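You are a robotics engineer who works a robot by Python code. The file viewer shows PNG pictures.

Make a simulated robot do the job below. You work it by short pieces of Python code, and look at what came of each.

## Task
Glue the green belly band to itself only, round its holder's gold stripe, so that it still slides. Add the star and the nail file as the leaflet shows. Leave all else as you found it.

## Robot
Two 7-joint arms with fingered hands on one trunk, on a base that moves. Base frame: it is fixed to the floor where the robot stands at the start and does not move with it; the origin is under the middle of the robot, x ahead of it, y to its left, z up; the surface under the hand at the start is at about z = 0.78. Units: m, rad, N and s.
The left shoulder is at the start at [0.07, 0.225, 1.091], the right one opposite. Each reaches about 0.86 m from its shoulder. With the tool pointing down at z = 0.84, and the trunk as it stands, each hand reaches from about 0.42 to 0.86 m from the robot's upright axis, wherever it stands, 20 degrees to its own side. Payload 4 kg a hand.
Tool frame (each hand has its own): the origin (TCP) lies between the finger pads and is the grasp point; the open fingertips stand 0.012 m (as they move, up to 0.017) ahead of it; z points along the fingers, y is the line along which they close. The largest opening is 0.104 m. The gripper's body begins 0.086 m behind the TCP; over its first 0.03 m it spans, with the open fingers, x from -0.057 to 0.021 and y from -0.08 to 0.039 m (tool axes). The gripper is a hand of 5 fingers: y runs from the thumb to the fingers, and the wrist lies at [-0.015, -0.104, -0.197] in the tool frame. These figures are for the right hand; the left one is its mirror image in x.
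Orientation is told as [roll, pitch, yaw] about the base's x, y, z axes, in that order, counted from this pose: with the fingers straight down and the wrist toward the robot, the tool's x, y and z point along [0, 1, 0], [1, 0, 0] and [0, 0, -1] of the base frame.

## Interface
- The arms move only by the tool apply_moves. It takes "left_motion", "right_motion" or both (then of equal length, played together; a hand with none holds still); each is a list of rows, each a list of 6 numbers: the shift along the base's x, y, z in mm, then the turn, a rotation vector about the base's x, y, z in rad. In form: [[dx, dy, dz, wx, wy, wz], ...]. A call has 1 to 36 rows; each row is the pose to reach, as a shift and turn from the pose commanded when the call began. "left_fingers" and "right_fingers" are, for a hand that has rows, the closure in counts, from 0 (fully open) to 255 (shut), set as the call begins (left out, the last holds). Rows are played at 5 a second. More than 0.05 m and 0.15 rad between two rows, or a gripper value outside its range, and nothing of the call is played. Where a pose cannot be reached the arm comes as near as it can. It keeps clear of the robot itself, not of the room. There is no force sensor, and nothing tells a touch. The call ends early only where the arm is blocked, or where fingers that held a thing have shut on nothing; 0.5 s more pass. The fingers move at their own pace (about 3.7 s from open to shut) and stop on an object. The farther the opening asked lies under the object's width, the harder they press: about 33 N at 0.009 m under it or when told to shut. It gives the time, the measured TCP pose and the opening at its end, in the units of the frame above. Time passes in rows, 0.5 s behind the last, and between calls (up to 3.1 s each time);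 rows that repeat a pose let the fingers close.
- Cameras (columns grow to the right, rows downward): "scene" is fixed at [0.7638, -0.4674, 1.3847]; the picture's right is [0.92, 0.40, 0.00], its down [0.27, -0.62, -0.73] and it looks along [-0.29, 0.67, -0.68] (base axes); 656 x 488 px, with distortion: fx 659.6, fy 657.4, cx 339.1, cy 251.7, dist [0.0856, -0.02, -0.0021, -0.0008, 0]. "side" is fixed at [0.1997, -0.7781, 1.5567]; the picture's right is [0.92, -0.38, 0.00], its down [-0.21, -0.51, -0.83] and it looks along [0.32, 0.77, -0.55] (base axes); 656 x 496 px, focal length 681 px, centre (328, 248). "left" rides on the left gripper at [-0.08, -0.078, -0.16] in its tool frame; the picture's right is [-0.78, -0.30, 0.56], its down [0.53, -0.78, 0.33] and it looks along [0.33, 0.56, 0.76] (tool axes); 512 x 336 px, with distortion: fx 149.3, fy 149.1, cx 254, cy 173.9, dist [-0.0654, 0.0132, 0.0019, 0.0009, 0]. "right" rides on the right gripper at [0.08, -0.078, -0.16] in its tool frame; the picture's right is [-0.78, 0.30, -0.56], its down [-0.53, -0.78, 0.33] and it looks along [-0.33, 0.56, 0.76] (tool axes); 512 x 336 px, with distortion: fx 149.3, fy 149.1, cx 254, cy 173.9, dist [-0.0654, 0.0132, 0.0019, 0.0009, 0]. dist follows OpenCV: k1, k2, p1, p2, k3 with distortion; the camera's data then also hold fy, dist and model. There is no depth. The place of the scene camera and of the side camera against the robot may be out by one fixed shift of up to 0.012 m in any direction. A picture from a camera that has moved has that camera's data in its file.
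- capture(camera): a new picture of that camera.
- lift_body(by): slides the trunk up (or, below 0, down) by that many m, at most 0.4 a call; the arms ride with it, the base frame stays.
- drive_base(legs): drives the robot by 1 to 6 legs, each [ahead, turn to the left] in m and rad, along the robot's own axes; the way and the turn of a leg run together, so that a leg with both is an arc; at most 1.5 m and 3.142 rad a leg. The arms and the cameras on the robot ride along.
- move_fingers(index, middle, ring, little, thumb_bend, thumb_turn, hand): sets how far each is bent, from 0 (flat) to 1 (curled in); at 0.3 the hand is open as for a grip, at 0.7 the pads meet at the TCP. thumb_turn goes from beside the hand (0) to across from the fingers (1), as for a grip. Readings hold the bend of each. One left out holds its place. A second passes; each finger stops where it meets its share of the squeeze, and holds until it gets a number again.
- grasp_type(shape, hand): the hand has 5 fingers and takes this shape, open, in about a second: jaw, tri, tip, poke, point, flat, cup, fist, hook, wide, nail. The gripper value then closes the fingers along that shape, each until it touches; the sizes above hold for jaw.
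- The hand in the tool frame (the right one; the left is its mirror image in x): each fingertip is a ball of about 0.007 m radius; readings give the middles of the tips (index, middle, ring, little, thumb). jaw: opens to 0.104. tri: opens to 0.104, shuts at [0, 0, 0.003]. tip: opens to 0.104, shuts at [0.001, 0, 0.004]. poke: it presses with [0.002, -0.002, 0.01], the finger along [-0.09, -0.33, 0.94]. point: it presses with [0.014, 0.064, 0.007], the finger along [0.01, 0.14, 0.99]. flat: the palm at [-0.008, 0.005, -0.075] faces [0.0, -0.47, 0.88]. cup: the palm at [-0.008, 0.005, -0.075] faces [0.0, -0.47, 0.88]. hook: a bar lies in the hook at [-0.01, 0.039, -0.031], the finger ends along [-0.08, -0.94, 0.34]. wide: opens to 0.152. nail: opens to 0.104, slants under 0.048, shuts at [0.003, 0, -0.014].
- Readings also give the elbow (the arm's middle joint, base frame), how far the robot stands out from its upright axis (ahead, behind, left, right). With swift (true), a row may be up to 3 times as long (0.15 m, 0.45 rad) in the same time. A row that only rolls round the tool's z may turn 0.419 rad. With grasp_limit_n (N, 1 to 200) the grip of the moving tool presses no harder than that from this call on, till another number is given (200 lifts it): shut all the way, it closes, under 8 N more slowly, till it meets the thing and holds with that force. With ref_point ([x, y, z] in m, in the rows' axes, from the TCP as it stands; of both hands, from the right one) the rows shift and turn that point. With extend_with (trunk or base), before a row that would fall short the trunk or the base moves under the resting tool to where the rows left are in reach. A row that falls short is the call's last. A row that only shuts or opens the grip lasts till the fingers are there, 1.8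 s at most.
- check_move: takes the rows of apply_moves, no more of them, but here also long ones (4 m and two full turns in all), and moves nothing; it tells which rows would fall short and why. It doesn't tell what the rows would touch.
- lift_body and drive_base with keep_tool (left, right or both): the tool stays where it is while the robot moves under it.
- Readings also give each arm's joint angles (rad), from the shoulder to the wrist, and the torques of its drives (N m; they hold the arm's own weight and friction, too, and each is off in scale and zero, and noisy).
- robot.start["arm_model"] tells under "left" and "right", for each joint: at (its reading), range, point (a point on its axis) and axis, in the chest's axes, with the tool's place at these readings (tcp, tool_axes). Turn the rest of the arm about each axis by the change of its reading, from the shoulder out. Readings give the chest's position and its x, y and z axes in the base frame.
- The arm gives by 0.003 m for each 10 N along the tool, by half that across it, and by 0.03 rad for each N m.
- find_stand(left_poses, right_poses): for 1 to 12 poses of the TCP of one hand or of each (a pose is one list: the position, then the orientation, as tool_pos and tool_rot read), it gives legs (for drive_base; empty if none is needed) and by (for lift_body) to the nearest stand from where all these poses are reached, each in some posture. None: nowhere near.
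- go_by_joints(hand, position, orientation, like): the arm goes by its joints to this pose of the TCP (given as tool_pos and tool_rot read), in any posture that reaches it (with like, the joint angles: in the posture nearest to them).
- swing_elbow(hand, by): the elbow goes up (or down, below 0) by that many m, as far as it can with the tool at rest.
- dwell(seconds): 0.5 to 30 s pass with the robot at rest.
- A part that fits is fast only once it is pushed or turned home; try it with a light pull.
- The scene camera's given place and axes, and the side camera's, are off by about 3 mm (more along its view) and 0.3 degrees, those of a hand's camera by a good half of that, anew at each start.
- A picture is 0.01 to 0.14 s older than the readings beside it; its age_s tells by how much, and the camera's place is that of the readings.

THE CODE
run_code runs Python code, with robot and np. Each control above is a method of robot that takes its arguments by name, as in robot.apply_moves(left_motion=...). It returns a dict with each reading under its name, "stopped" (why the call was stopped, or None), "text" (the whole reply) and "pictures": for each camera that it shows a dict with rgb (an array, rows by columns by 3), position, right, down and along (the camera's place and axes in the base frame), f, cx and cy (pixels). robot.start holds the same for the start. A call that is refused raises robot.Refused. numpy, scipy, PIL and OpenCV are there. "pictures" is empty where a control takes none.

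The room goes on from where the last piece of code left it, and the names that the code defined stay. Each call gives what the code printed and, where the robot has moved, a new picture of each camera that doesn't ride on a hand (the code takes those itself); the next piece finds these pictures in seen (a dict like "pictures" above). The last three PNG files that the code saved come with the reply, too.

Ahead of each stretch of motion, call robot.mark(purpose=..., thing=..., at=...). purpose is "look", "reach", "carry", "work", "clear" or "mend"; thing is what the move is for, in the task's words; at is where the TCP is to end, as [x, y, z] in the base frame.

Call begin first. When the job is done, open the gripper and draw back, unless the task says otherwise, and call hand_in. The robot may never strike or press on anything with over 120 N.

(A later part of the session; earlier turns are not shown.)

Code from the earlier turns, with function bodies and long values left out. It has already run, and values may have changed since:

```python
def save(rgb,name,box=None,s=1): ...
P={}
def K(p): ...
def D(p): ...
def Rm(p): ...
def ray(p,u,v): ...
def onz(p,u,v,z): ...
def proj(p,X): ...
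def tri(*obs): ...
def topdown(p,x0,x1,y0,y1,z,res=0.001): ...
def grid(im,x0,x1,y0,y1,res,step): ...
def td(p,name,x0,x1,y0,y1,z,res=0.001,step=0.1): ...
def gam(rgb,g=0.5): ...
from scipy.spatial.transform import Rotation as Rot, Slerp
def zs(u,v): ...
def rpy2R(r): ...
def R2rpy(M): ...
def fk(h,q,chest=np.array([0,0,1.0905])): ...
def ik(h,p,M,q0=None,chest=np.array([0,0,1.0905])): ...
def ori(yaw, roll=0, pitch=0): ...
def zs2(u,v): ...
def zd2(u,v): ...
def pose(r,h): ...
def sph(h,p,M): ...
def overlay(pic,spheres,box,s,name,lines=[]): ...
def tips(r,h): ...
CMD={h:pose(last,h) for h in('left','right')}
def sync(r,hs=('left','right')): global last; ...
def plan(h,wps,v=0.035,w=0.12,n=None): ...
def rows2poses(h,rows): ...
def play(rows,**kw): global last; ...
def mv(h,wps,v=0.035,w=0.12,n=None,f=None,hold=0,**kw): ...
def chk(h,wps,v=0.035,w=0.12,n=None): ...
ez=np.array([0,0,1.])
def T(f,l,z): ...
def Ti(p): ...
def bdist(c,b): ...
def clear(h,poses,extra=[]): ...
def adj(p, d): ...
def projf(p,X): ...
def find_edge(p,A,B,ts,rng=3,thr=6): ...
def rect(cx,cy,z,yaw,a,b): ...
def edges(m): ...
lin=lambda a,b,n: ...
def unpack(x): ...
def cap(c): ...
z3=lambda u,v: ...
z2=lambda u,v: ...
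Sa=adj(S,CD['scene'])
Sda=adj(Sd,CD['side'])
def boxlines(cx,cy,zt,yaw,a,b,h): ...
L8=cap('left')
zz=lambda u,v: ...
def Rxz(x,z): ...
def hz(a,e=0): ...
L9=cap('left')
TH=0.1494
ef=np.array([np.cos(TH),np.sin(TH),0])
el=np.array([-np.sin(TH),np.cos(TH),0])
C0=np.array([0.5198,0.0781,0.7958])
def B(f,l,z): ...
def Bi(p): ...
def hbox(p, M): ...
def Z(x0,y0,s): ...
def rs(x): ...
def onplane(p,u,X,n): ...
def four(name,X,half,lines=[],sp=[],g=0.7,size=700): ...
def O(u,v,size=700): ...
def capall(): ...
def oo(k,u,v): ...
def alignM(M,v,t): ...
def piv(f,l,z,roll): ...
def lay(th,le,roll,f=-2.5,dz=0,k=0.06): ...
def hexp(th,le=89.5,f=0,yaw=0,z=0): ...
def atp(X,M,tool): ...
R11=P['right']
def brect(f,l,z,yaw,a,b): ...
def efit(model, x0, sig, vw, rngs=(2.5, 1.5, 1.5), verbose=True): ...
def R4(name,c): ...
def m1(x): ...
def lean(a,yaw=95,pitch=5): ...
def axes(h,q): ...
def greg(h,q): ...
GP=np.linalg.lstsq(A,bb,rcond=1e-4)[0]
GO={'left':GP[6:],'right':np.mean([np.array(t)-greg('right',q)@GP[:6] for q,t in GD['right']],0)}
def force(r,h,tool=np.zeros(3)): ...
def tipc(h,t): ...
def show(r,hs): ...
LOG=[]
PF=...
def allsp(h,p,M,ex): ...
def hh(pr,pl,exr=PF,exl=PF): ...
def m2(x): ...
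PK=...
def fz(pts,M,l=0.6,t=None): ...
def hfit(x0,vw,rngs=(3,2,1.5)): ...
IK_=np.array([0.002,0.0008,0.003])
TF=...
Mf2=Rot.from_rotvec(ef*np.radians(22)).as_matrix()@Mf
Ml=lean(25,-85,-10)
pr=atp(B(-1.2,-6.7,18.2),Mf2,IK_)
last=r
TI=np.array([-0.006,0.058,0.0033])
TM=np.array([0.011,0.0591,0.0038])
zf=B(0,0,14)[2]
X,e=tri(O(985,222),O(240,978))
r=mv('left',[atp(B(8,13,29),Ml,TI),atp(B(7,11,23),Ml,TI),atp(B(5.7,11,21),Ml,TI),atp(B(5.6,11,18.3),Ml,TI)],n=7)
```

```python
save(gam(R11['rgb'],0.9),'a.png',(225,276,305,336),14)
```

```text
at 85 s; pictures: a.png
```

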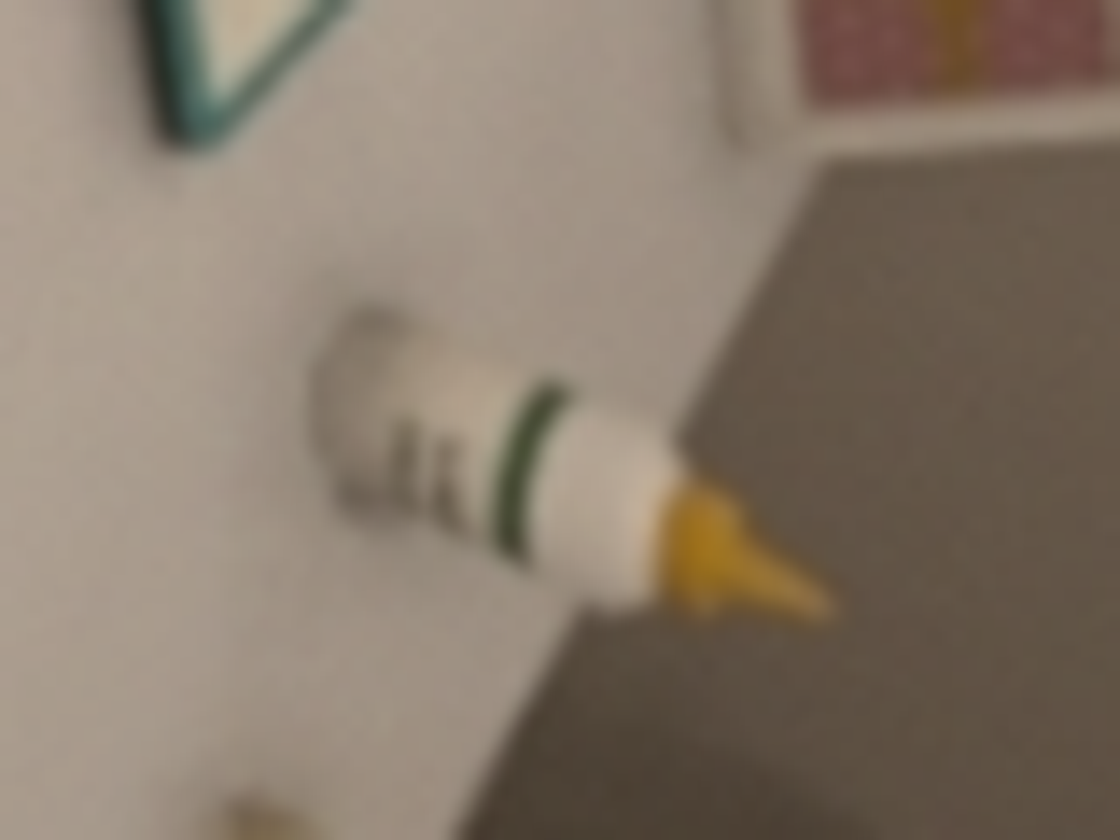

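```python
za=Z(225,276,14);zb=Z(180,0,8)
GT,e=tri((R11,*za(838,615)),(L9,*zb(310,347)),(L8,*zz(302,658)));print(GT,e)
def onaxis(p,u):
    o,d=ray(p,*u);t=((GT-o)[:2]@d[:2])/(d[:2]@d[:2]);X=o+t*d;return round(X[2],4),round(float(np.linalg.norm((X-GT)[:2])),4)
for u in[(565,385),(520,565),(700,475),(690,615),(380,310),(350,520),(665,430),(605,612)]: print(u,onaxis(R11,za(*u)))
print('box corners',[onz(R11,u/2.4,v/2.4,0.792).round(3) for u,v in[(503,665),(492,582),(573,686),(611,648),(553,612),(548,465)]])
print('tier2',onz(L9,*zb(463,357),0.79),'tier3',onz(L9,*zb(527,250),0.79),'candle',tri((Sa,295,417.5),(Sda,411.5,381)))
```

```text
[ 0.6911 -0.5595  0.8916] [0.0004620707612240336, 0.0005824485059651673, 0.00024861251088718406]
(565, 385) (np.float64(0.8275), 0.0156)
(520, 565) (np.float64(0.8282), 0.015)
(700, 475) (np.float64(0.86), 0.0111)
(690, 615) (np.float64(0.8643), 0.0099)
(380, 310) (np.float64(0.7811), 0.0141)
(350, 520) (np.float64(0.7895), 0.0214)
(665, 430) (np.float64(0.8508), 0.0156)
(605, 612) (np.float64(0.8477), 0.0155)
box corners [array([ 0.533, -0.401,  0.792]), array([ 0.522, -0.324,  0.792]), array([ 0.628, -0.47 ,  0.792]), array([ 0.705, -0.463,  0.792]), array([ 0.599, -0.378,  0.792]), array([ 0.596, -0.224,  0.792])]
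tier2 [ 0.6427 -0.6327  0.79  ] tier3 [ 0.5684 -0.6359  0.79  ] candle (array([ 0.5901, -0.1577,  0.849 ]), [2.7945830884855016e-05, 2.7945830884786742e-05])
at 85 s; pictures: none, as the robot has not moved
```

```python
TG=[([0.008,0.022,0.004],.007),([0.0085,0.026,-0.012],.009),([0.009,0.031,-0.032],.01),([0.012,0.022,-0.066],.012),([-0.009,0.022,0.004],.007),([-0.009,0.030,-0.010],.009),([-0.01,0.041,-0.028],.011)]+PF[5:10]+[([0,-0.023,0.003],.008),([0,-0.033,-0.016],.011),([0.002,-0.038,-0.04],.012),([0.045,-0.076,-0.158],0.012)]
LF=TF[:12]+[PF[10],PF[11]]
LS=allsp('left',CMD['left'][0]+ez*0.003,CMD['left'][1],LF);LSc=np.array([c for c,r in LS]);LSr=np.array([r for c,r in LS])
OBS=[(B(-49,l,32),0.002) for l in(-10,2,15)]+[(B(-35,l,16),0.002) for l in(-10,2,15)]+[(np.array([0.59,-0.158,z]),0.005) for z in(0.82,0.848)]+[(np.array([0.59,-0.158,0.785]),0.035),(np.array([0.664,-0.025,0.80]),0.015)]
Oc=np.array([c for c,r in OBS]);Or=np.array([r for c,r in OBS])
def dabpose(tau,gz,az,ga,gb,X):
    # nozzle direction: down, with the body leaning ga toward +f and gb toward the right
    t=np.radians(tau);ub=np.array([np.cos(t),0,-np.sin(t)]);d=-(ez+np.tan(np.radians(ga))*ef-np.tan(np.radians(gb))*el);d/=np.linalg.norm(d)
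    w=hz(az);w=w-d*(w@d);w/=np.linalg.norm(w);wb=np.array([np.sin(t),0,np.cos(t)])
    M=np.array([d,np.cross(w,d),w]).T@np.array([ub,np.cross(wb,ub),wb]);nt=np.array([0,0,0.003])+ub*(0.8916-gz)
    return (X-M@nt,M),nt,ub
def dabclear(ps,nt,ub):
    ex=TG+[(list(nt-ub*s_),r_) for s_,r_ in((.012,.004),(.026,.010),(.045,.017),(.06,.016),(.08,.016),(.1,.019))]
    s=allsp('right',*ps,ex);c=np.array([a for a,b in s]);r=np.array([b for a,b in s])
    dl=(np.linalg.norm(c[:,None]-LSc,axis=2)-r[:,None]-LSr);dl[-6]=1
    do=(np.linalg.norm(c[:,None]-Oc,axis=2)-r[:,None]-Or).min()
    b=Ti(c-C0);dt=(np.hypot(np.maximum(-0.110-b[:,0],0),np.maximum(c[:,2]-0.782,0))-r).min()
    return round(float(dl.min()),3),round(float(do),3),round(float(dt),3)
chest=np.array(last['chest position']);qs=np.array([1.46,0.24,-2.42,1.96,-0.83,-1.27,0.77])
for az in(-15,0,15,30):
  for ga in(0,12,24):
    for gb in(15,28):
      ps,nt,ub=dabpose(20,0.824,az,ga,gb,B(-3,-1,17));c=dabclear(ps,nt,ub)
      if min(c)>0.004:
        q,e,pt=ik('right',*ps,qs,chest);print(az,ga,gb,c,round(e,4),q.round(2),pt[3].round(2),pt[5].round(2))
```

```text
-15 0 15 (0.009, 0.017, 0.027) 0.0 [ 1.11  0.02 -2.27  1.63 -0.87 -1.8   0.61] [ 0.39 -0.22  1.  ] [0.3  0.02 0.82]
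-15 0 28 (0.014, 0.018, 0.026) 0.0 [ 1.07  0.06 -2.24  1.61 -0.94 -1.83  0.81] [ 0.38 -0.23  0.99] [0.31 0.01 0.81]
-15 12 15 (0.007, 0.023, 0.038) 0.0 [ 1.21  0.07 -2.23  1.76 -0.67 -1.67  0.62] [ 0.4  -0.23  1.03] [0.31 0.01 0.86]
-15 12 28 (0.012, 0.022, 0.037) 0.0 [ 1.15  0.13 -2.21  1.75 -0.8  -1.69  0.83] [ 0.39 -0.25  1.02] [ 0.31 -0.    0.85]
-15 24 28 (0.01, 0.029, 0.037) 0.0 [ 1.24  0.18 -2.18  1.85 -0.62 -1.53  0.85] [ 0.4  -0.27  1.04] [ 0.33 -0.01  0.89]
0 0 15 (0.009, 0.013, 0.016) 0.0 [ 1.17  0.1  -2.37  1.65 -1.06 -1.68  0.77] [ 0.39 -0.24  1.02] [ 0.32 -0.03  0.81]
0 0 28 (0.014, 0.017, 0.015) 0.0 [ 1.11  0.11 -2.34  1.58 -1.12 -1.77  0.97] [ 0.38 -0.25  1.  ] [ 0.33 -0.03  0.79]
0 12 15 (0.007, 0.021, 0.027) 0.0 [ 1.26  0.16 -2.33  1.78 -0.92 -1.52  0.82] [ 0.4  -0.26  1.05] [ 0.33 -0.04  0.85]
0 12 28 (0.012, 0.022, 0.026) 0.0 [ 1.19  0.18 -2.32  1.71 -1.04 -1.61  1.04] [ 0.39 -0.27  1.02] [ 0.33 -0.04  0.82]
0 24 15 (0.005, 0.03, 0.033) 0.0 [ 1.35  0.21 -2.3   1.86 -0.75 -1.34  0.88] [ 0.41 -0.28  1.08] [ 0.35 -0.04  0.88]
0 24 28 (0.01, 0.028, 0.031) 0.0 [ 1.27  0.25 -2.3   1.8  -0.93 -1.43  1.11] [ 0.4  -0.29  1.05] [ 0.35 -0.06  0.85]
15 12 15 (0.007, 0.019, 0.006) 0.0 [ 1.32  0.2  -2.45  1.71 -1.17 -1.45  1.09] [ 0.41 -0.28  1.06] [ 0.36 -0.08  0.83]
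15 12 28 (0.012, 0.018, 0.007) 0.0 [ 1.22  0.19 -2.44  1.6  -1.24 -1.61  1.26] [ 0.4  -0.27  1.03] [ 0.36 -0.08  0.8 ]
15 24 15 (0.005, 0.027, 0.012) 0.0 [ 1.4   0.26 -2.42  1.78 -1.09 -1.26  1.22] [ 0.41 -0.3   1.09] [ 0.38 -0.09  0.86]
15 24 28 (0.01, 0.025, 0.011) 0.0 [ 1.3   0.25 -2.43  1.68 -1.2  -1.44  1.4 ] [ 0.4  -0.29  1.06] [ 0.38 -0.09  0.82]
at 85 s; pictures: none, as the robot has not moved
```

```python
Mb=Rxz(ez,hz(-10,-20));gb_=np.array([GT[0],GT[1],0.825])-Mb[:,2]*0.003
pre=gb_-hz(-10)*0.075+ez*0.035
w=[atp(B(0,-18,42),Mf2,IK_),([0.54,-0.12,0.94],Slerp([0,1],Rot.from_matrix([Mf2,Mb]))(0.3).as_matrix()),([0.57,-0.42,0.93],Slerp([0,1],Rot.from_matrix([Mf2,Mb]))(0.8).as_matrix()),(pre,Mb)]
rr=chk('right',w,v=0.038);print(np.linalg.norm(np.diff(rr[:,:3],axis=0),axis=1).max(),np.linalg.norm(np.diff(rr[:,3:],axis=0),axis=1).max(),min(hh(ps,CMD['left'],PK,LF) for ps in rows2poses('right',rr)))
robot.mark(purpose='reach',thing='glue',at=gb_.tolist())
rl=plan('left',[CMD['left'][0]+ez*0.0015],n=len(rr))
r=play({'left':rl,'right':rr})
r=robot.grasp_type(shape='tri',hand='right');last=r;capall()
four('a.png',B(0,0,15),0.05,[],[(CMD['left'][0]+CMD['left'][1]@np.array(t),.006) for t in (TI,TM)],g=0.7);R12=P['right'];save(gam(R12['rgb'],0.9),'b.png',(190,130,330,250),8)
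```

```text
29 every row is in reach
right fingertips at the last pose, as now bent (base frame): [[0.617, -0.551, 0.86], [0.568, -0.536, 0.867], [0.556, -0.531, 0.855], [0.547, -0.528, 0.845], [0.579, -0.539, 0.879]]
32.21581463048723 0.1448326787890694 (0.005, 10, 14)
t 91.3 stopped: None chest [0.0276, 0.0005, 1.161]
left [0.5203 0.1446 0.8039] err [-1.  -2.5 -1.5] [-0.003  0.002 -0.002] w 0.0276 F [0.1 0.2 0.1] idx [-0.0064  0.0583  0.0029]
   bend [0.3, 0.3, 1.0, 1.0, 0.9, 0.94] q [1.251, 0.724, -1.703, 1.239, 2.478, -1.119, -1.197] elbow [0.3423, 0.4278, 1.0775]
right [ 0.6143 -0.5488  0.8598] err [-0.6 -2.7 -1.2] [ 0.003 -0.003  0.001] w 0.0001 F [ 0.3 -0.9 -0.1] idx [ 0.0031 -0.0016  0.0026]
   bend [0.71, 0.93, 0.95, 0.96, 1.0, 1.0] q [0.201, 0.984, -0.492, 1.639, -0.372, -1.148, 2.997] elbow [0.1512, -0.4949, 0.9766]
at 93 s; pictures: scene, side, a.png, b.png
```

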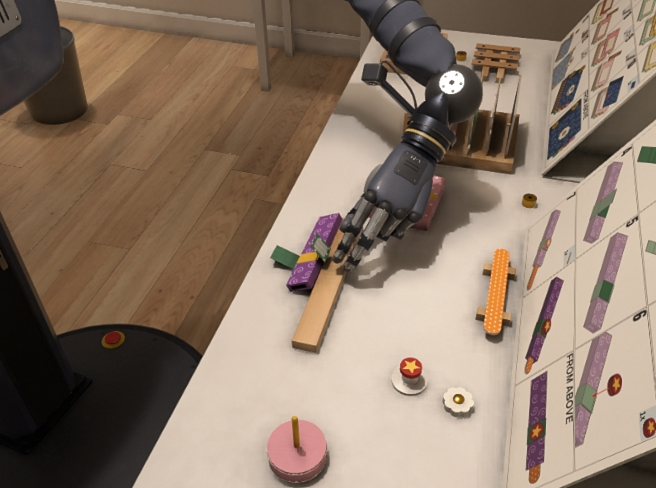

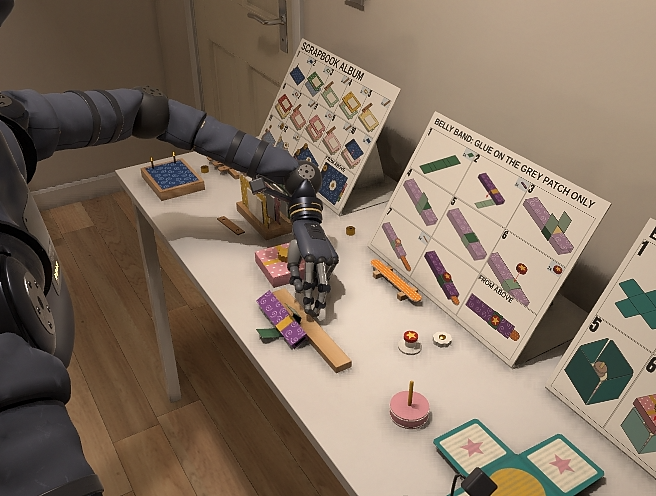

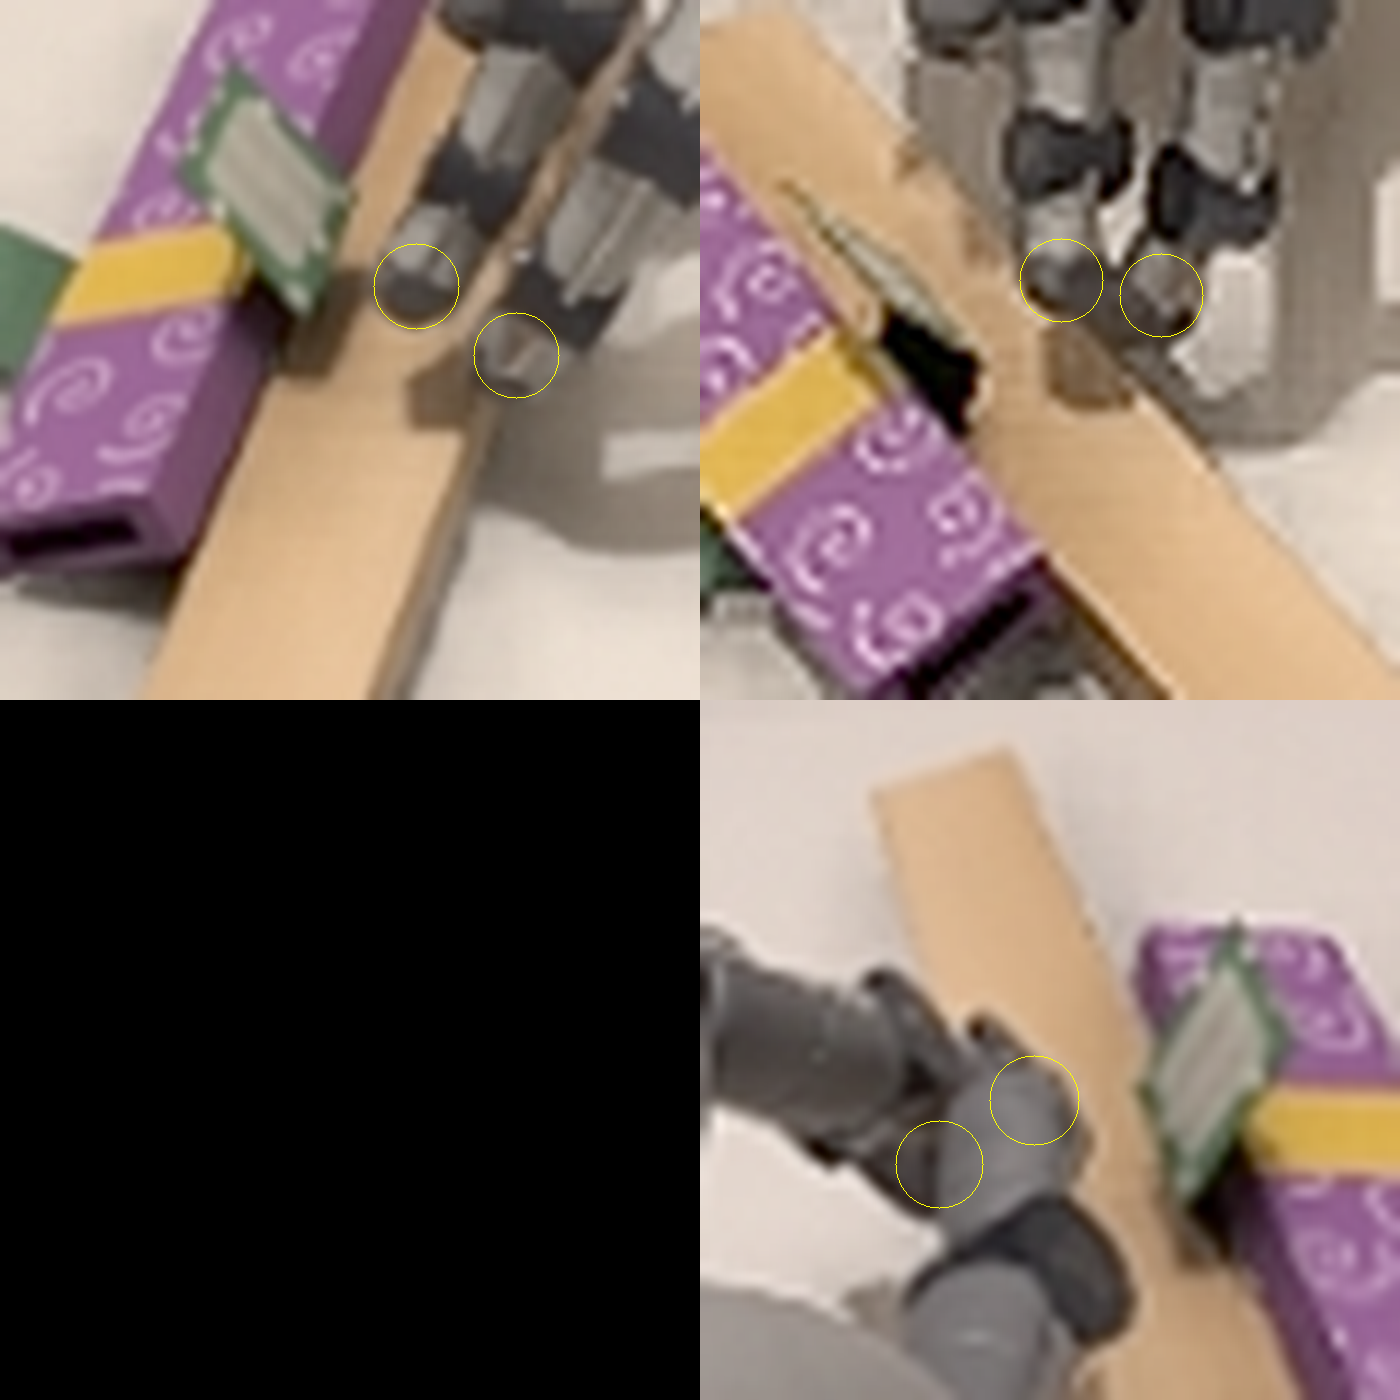

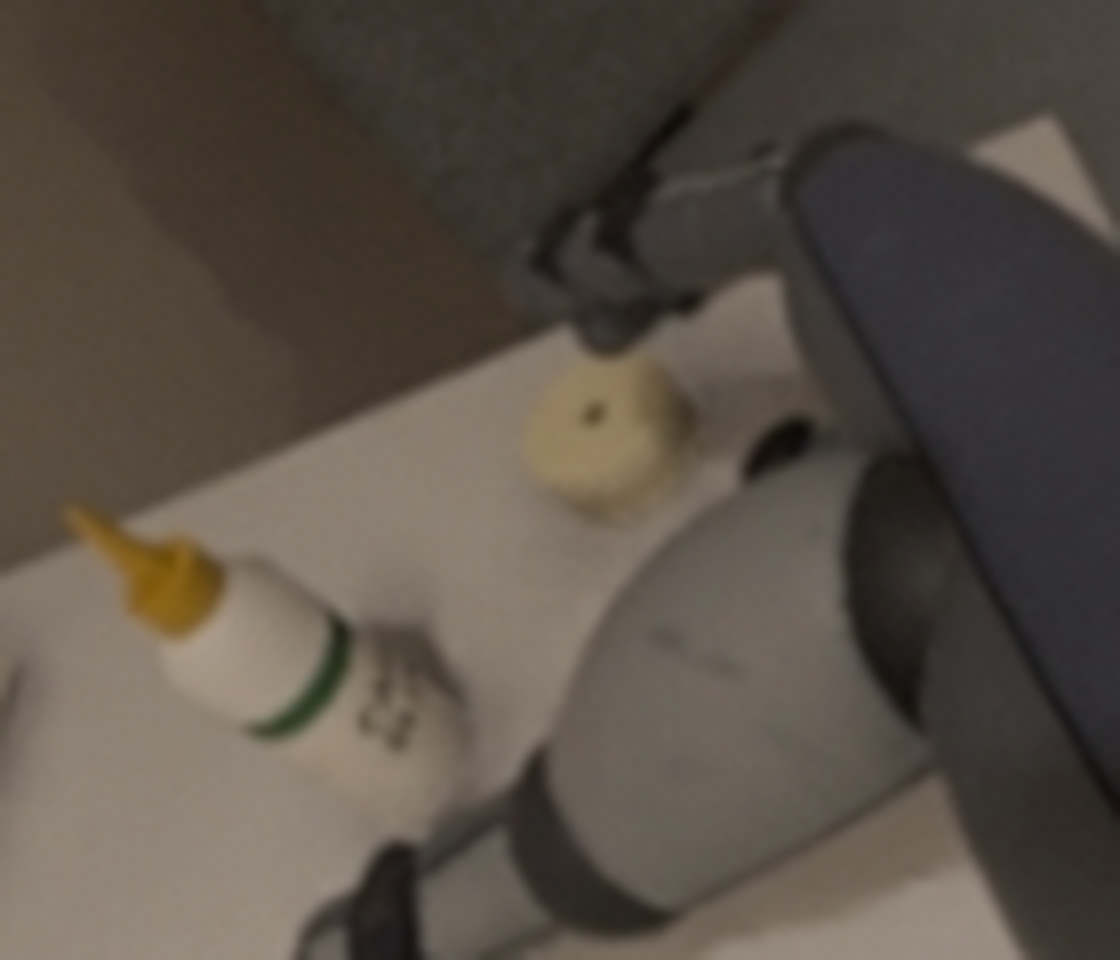

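```python
four('a.png',B(-35,15,0),0.085,g=0.7);save(gam(P['scene']['rgb'],0.7),'b.png',(265,205,355,300),12)
```

```text
at 93 s; pictures: a.png, b.png
```

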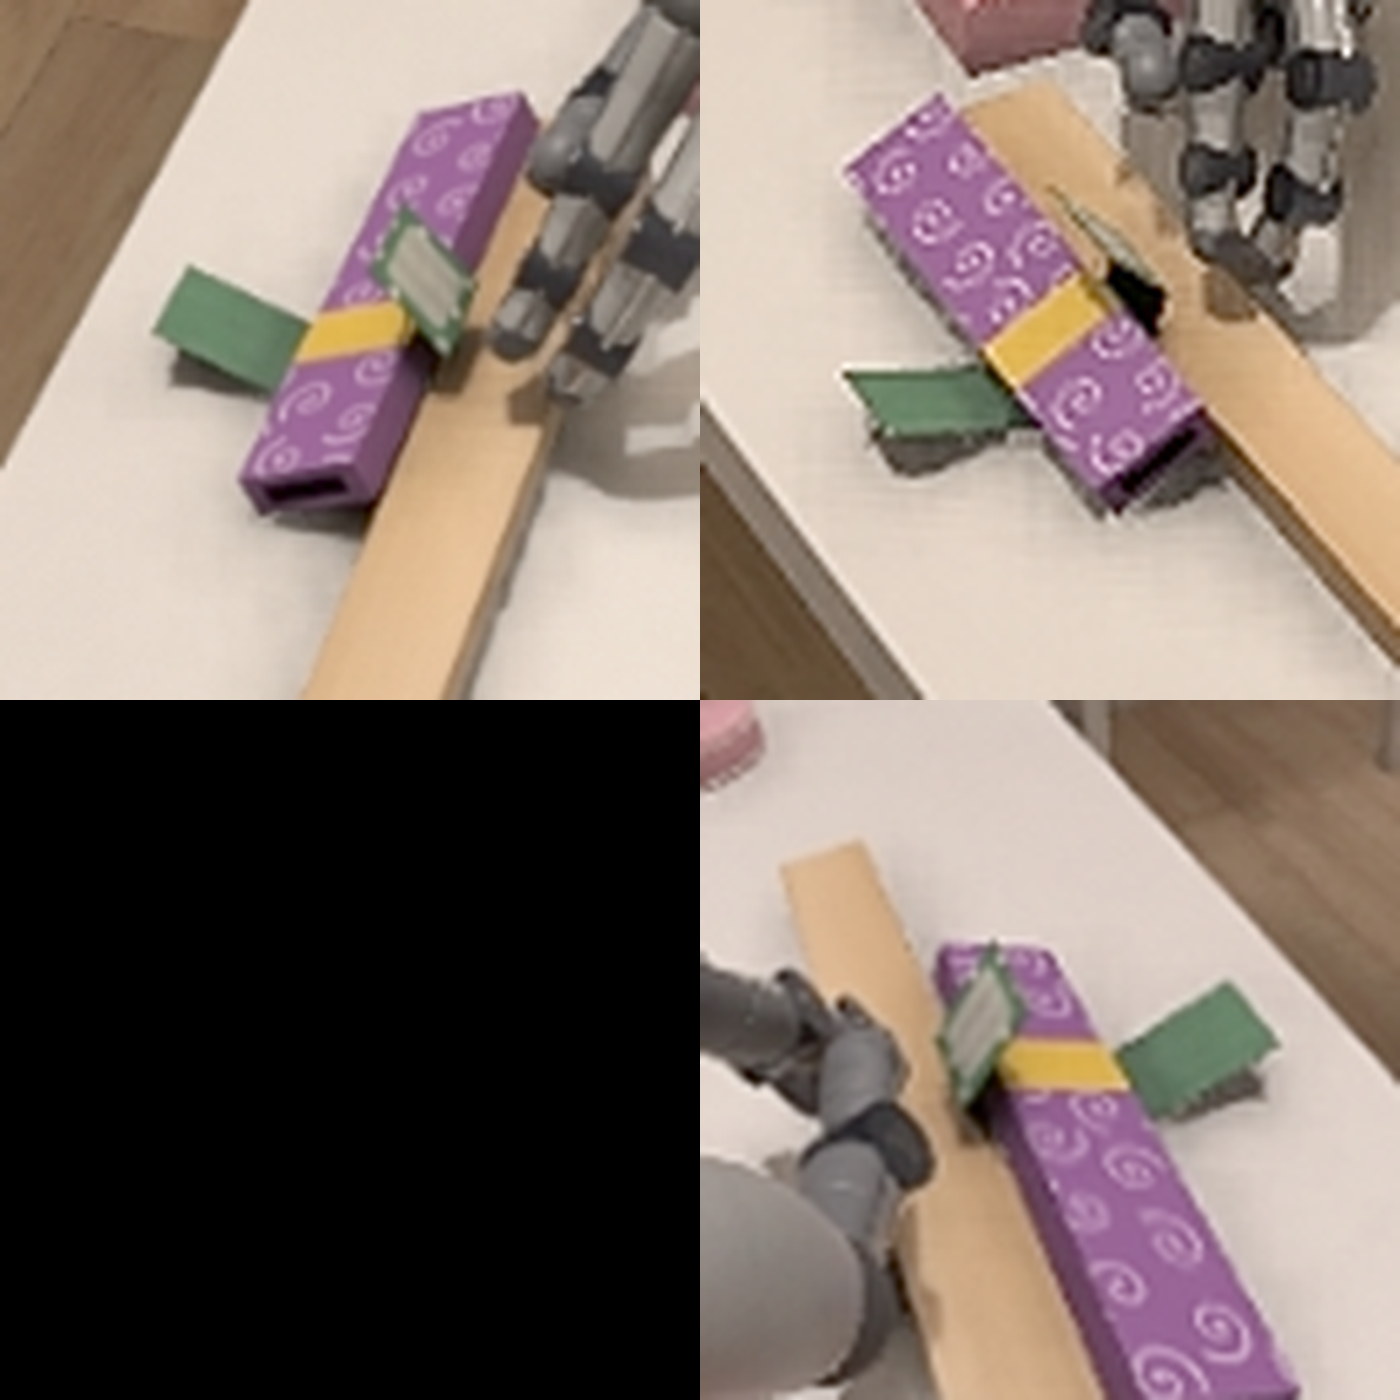

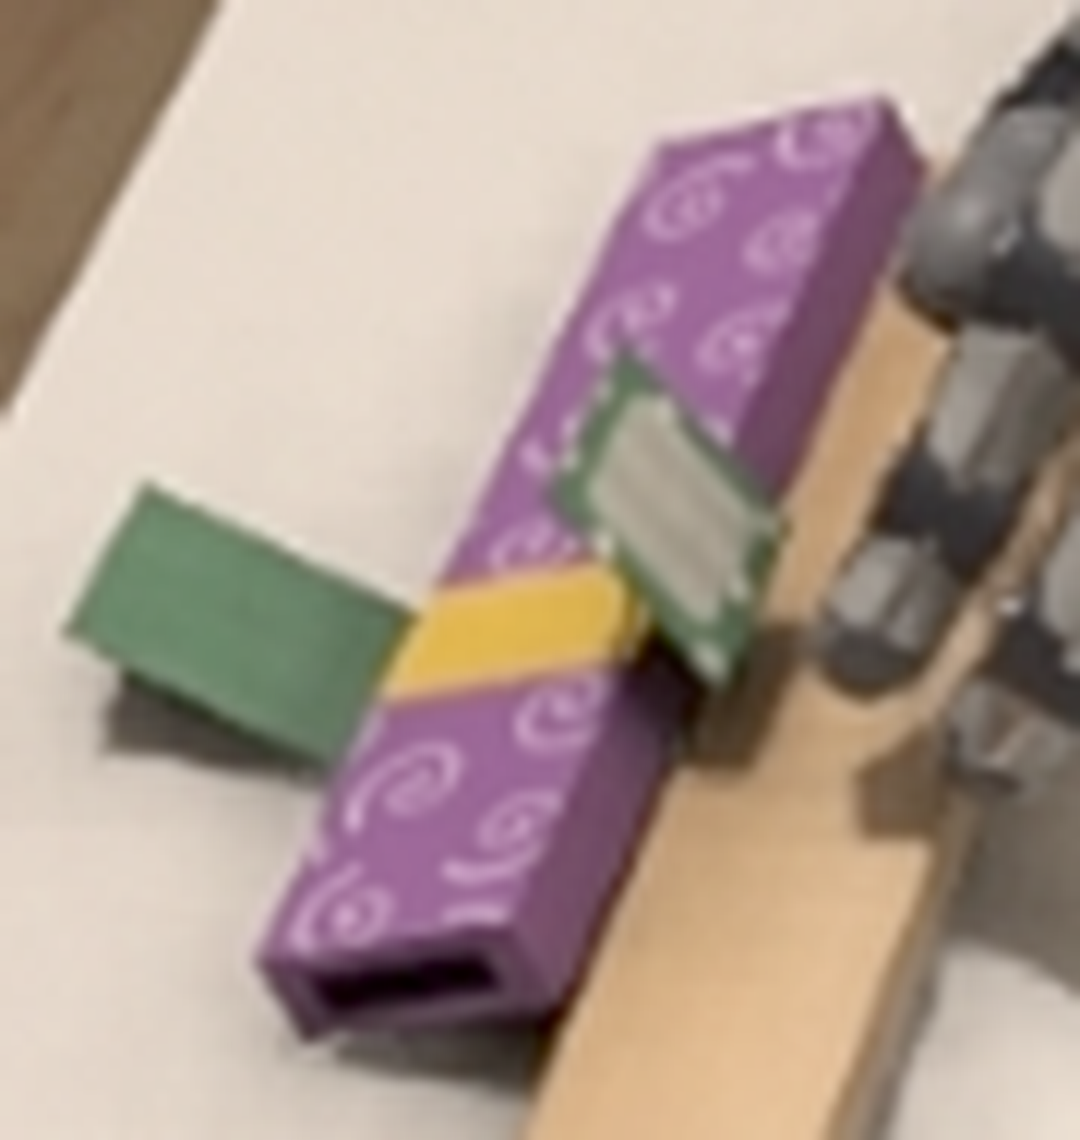

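```python
for n,us in dict(near_end_L=[(188,263),(843,372),(1281,1045)],near_end_R=[(151,332),(882,434),(1227,980)],flap_end_L=[(405,200),(1052,186),(1028,1022)],flap_end_R=[(370,266),(995,938)],crease_L=[(476,278),(957,1103)],crease_R=[(445,357),(1168,290),(937,1040)],open_near_top=[(240,479),(1096,487),(1052,950)],open_far_top=[(352,461),(1203,405),(942,945)],closed_near_top=[(420,114),(843,166)],closed_far_top=[(521,92),(940,93)],open_near_bot=[(261,515),(1114,515)],stripe_nR=[(296,363),(1022,388),(1110,1040)],stripe_nL=[(318,315),(985,347),(1130,1091)]).items():
    X,e=tri(*[O(*u) for u in us]);print(n,Bi(X),np.round(e,4))
HBX=(B(-2.5,21,7),np.array([ef,el,ez]),[.017,.07,.007])
sv=CMD['right'];CMD['right']=(pr[0]+ez*0.0012,pr[1])
for ps in rows2poses('right',rr)[:10]: print(Bi(ps[0]),min((round(bdist(c,HBX)-r_,4),i) for i,(c,r_) in enumerate(allsp('right',*ps,PK))))
CMD['right']=sv
```

```text
near_end_L [-82.8  34.7   1.2] [0.0011 0.0002 0.0014]
near_end_R [-83.6   9.4   0.9] [0.0009 0.0015 0.0024]
flap_end_L [-25.9  34.9  34.4] [0.0017 0.0006 0.0012]
flap_end_R [-27.4   8.9  36.4] [0.0007 0.0007]
crease_L [-8.2 32.7 16.2] [0.0013 0.0013]
crease_R [-9.1  8.1 13.1] [0.0011 0.0006 0.0007]
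open_near_top [-49.  -28.4  -3. ] [0.0005 0.0002 0.0004]
open_far_top [-20.6 -29.1  10.5] [0.0012 0.0003 0.0009]
closed_near_top [-46.3 110.   -1.9] [0.0004 0.0004]
closed_far_top [-18.9 108.7  11.8] [0. 0.]
open_near_bot [-44.7 -29.1 -13. ] [0.0001 0.0001]
stripe_nR [-48.3  11.6  -2.4] [0.0004 0.0011 0.0008]
stripe_nL [-47.8  29.4  -2.6] [0.001  0.0001 0.0011]
[  0.4 -11.8  25.9] (np.float64(0.0027), 9)
[  1.  -16.5  36.5] (np.float64(0.0132), 9)
[  1.4 -25.   48.5] (np.float64(0.0253), 9)
[  1.2 -38.4  62.9] (np.float64(0.0397), 9)
[  0.5 -57.5  80.4] (np.float64(0.0574), 9)
[ -1.  -82.4  99.6] (np.float64(0.0816), 9)
[  -3.  -109.7  116.7] (np.float64(0.1086), 9)
[  -5.2 -137.8  130.4] (np.float64(0.1356), 9)
[  -7.3 -166.   139.8] (np.float64(0.1609), 9)
[  -9.2 -193.1  144. ] (np.float64(0.1833), 9)
at 93 s; pictures: none, as the robot has not moved
```

```python
def pinch(th,fi,l,yaw=0,roll=0):
    # thumb and finger tip middles as (f,z)
    d=np.array(fi,float)-np.array(th);M=ori(np.degrees(TH)+yaw,roll,-np.degrees(np.arctan2(d[1],d[0])))
    c=(np.array(fi,float)+np.array(th))/2;return (B(c[0],l,c[1])-M@np.array([0,0,0.0033]),M)
p_open=pinch((-96,-5.5),(21,12),24.5,-1);p_hi=(p_open[0]+ez*0.065,p_open[1])
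robot.mark(purpose='mend',thing='holder and green belly band',at=p_open[0].tolist())
chk('left',[CMD['left'][0]+ez*0.04,p_hi,p_open,pinch((-57,-5.5),(-11,11),24.5,-1),pinch((-23,13),(25,8),4.5)],n=34)
r=mv('left',[(CMD['left'][0]+ez*0.045+ef*0.005,lean(18,-75,-9)),p_hi])
r=robot.grasp_type(shape='tri',hand='left');last=r;print(r['left_fingertips'])
```

```text
34 every row is in reach
left fingertips at the last pose, as now bent (base frame): [[0.578, 0.084, 0.798], [0.575, 0.101, 0.797], [0.513, 0.106, 0.871], [0.511, 0.118, 0.875], [0.554, 0.07, 0.831]]
t 97.1 stopped: None chest [0.0278, 0.0004, 1.161]
left [0.4775 0.0937 0.8643] err [-1.5 -2.8 -3. ] [-0.002 -0.004  0.001] w 0.0276 F [-0.2  0.2  0. ] idx [-0.0064  0.0583  0.0029]
   bend [0.3, 0.3, 1.0, 1.0, 0.9, 0.94] q [1.408, 0.6, -1.852, 2.283, 0.464, -1.642, 1.915] elbow [0.3751, 0.3988, 1.108]
right [ 0.6145 -0.5485  0.8594] err [-0.3 -2.5 -1.6] [0.001 0.002 0.001] w 0.0966 F [ 0.3 -0.6 -0.3] idx [0.0089 0.0585 0.0035]
[[-0.0093, 0.0576, 0.0027], [0.0089, 0.0587, 0.0045], [0.0247, -0.008, -0.0575], [0.0364, -0.0094, -0.063], [-0.0014, -0.057, 0.0032]]
at 98 s; pictures: scene, side
```

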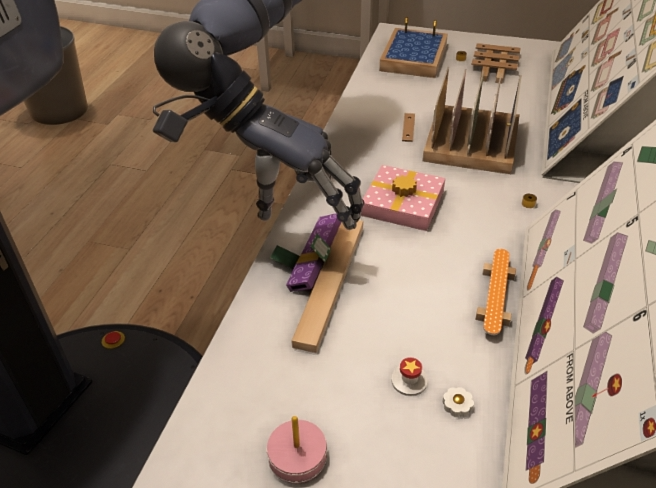

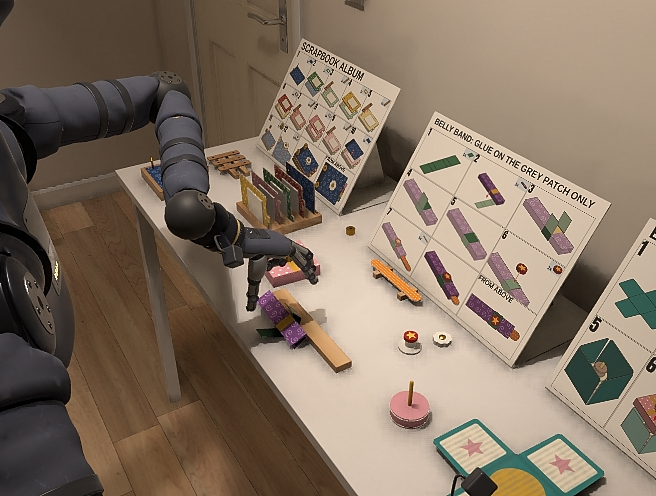

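```python
def ctips(h): return CMD[h][0]+np.array(last[h+'_fingertips'])@CMD[h][1].T
r=mv('left',[p_open],v=0.02);capall();print(Bi(ctips('left')))
four('a.png',B(-40,22,5),0.07,[],[(ctips('left')[i],.007) for i in(0,1,4)])
```

```text
t 101.7 stopped: None chest [0.0275, 0.0003, 1.1589]
left [0.4779 0.0957 0.7985] err [-0.8 -0.9 -3.8] [-0.003 -0.002 -0.   ] w 0.1018 F [-0.3  0.2  0.5] idx [-0.0093  0.0576  0.0027]
   bend [0.31, 0.3, 0.95, 0.96, 0.3, 0.97] q [1.288, 0.572, -1.943, 2.175, 0.302, -1.567, 1.962] elbow [0.3712, 0.3874, 1.0709]
right [ 0.6145 -0.5485  0.8597] err [-0.3 -2.5 -1.3] [ 0.001 -0.     0.001] w 0.0966 F [-0.3  0.3 -0.1] idx [0.0089 0.0585 0.0035]
[[ 19.2  14.2  12.4]
 [ 20.9  32.4  10.7]
 [-52.4  49.9  60. ]
 [-54.   61.9  66.1]
 [-95.9  25.5  -3.9]]
at 102 s; pictures: scene, side, a.png
```

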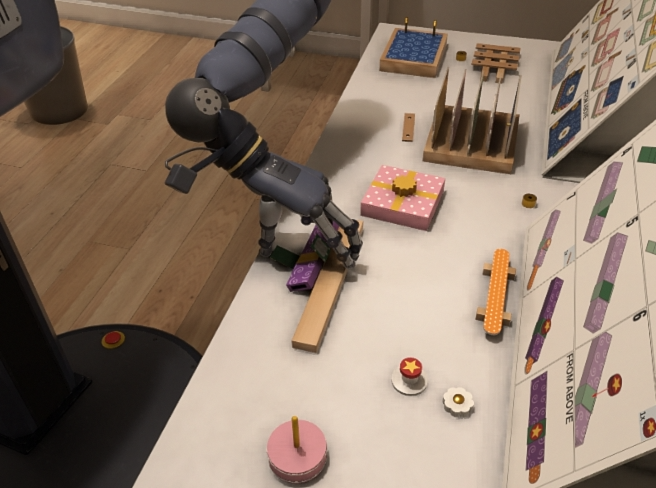

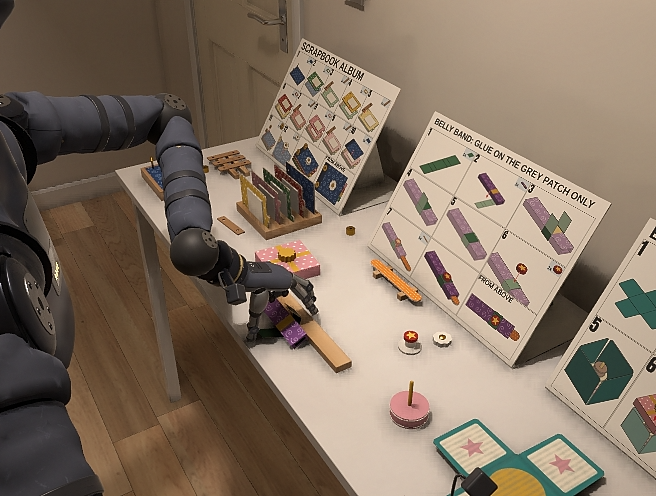

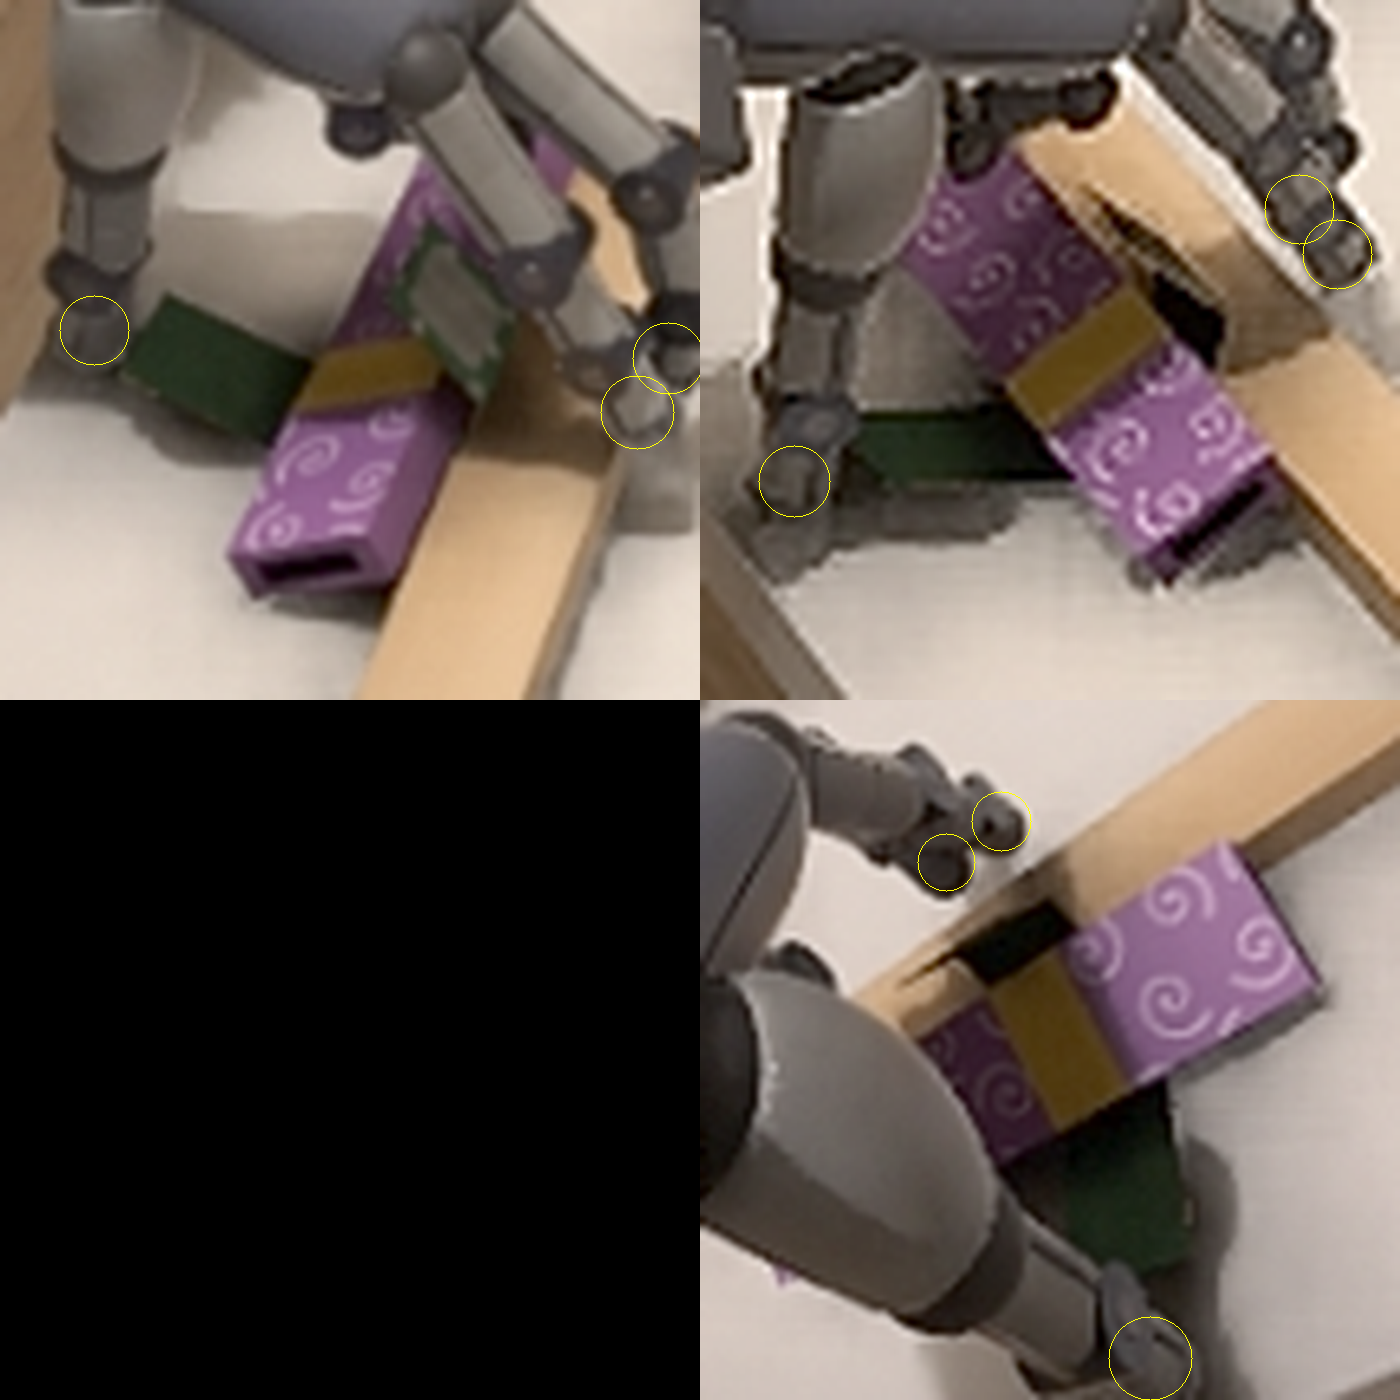

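```python
r=mv('left',[pinch((-90.5,-5.5),(25,12),24.5,-1),pinch((-85.5,4),(31,16),24.5,-1),pinch((-78,12),(39,20),25,-1)],n=7)
r=mv('left',[pinch((-65,4),(3,12.5),25.5,-1)],n=9,f=125,grasp_limit_n=12);capall();print(Bi(ctips('left')))
four('a.png',B(-35,22,5),0.06,[],[(ctips('left')[i],.007) for i in(0,1,4)])
```

```text
t 105.9 stopped: None chest [0.0274, 0.0004, 1.1593]
left [0.4955 0.0986 0.8137] err [-1.3 -1.1 -1.4] [-0.001 -0.004 -0.003] w 0.1018 F [-0.7  0.6  0.8] idx [-0.0093  0.0576  0.0027]
   bend [0.31, 0.3, 0.95, 0.96, 0.3, 0.97] q [1.351, 0.602, -1.894, 2.131, 0.461, -1.478, 1.878] elbow [0.3709, 0.3938, 1.0947]
right [ 0.6144 -0.5484  0.8597] err [-0.4 -2.4 -1.3] [ 0.001 -0.     0.001] w 0.0966 F [ 0.  -0.2 -0.1] idx [0.0089 0.0585 0.0035]
t 107.9 stopped: None chest [0.0275, 0.0004, 1.1593]
left [0.4838 0.0977 0.8058] err [-1.3 -0.8 -1.5] [ 0.003  0.003 -0.004] w 0.0527 F [ 0.1 -0.2 -0.4] idx [-0.0095  0.0331  0.0046]
   bend [0.49, 0.5, 0.95, 0.96, 0.5, 1.0] q [1.312, 0.586, -1.925, 2.166, 0.358, -1.541, 1.93] elbow [0.3713, 0.3914, 1.0776]
right [ 0.6145 -0.5484  0.8596] err [-0.3 -2.4 -1.4] [ 0.001 -0.     0.001] w 0.0966 F [-0.1 -0.  -0.2] idx [0.0089 0.0585 0.0035]
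[[  1.8  15.4  11.1]
 [  2.3  34.3  11.4]
 [-44.6  50.8  65.4]
 [-46.   62.9  71.5]
 [-65.   27.    4.6]]
at 108 s; pictures: scene, side, a.png
```

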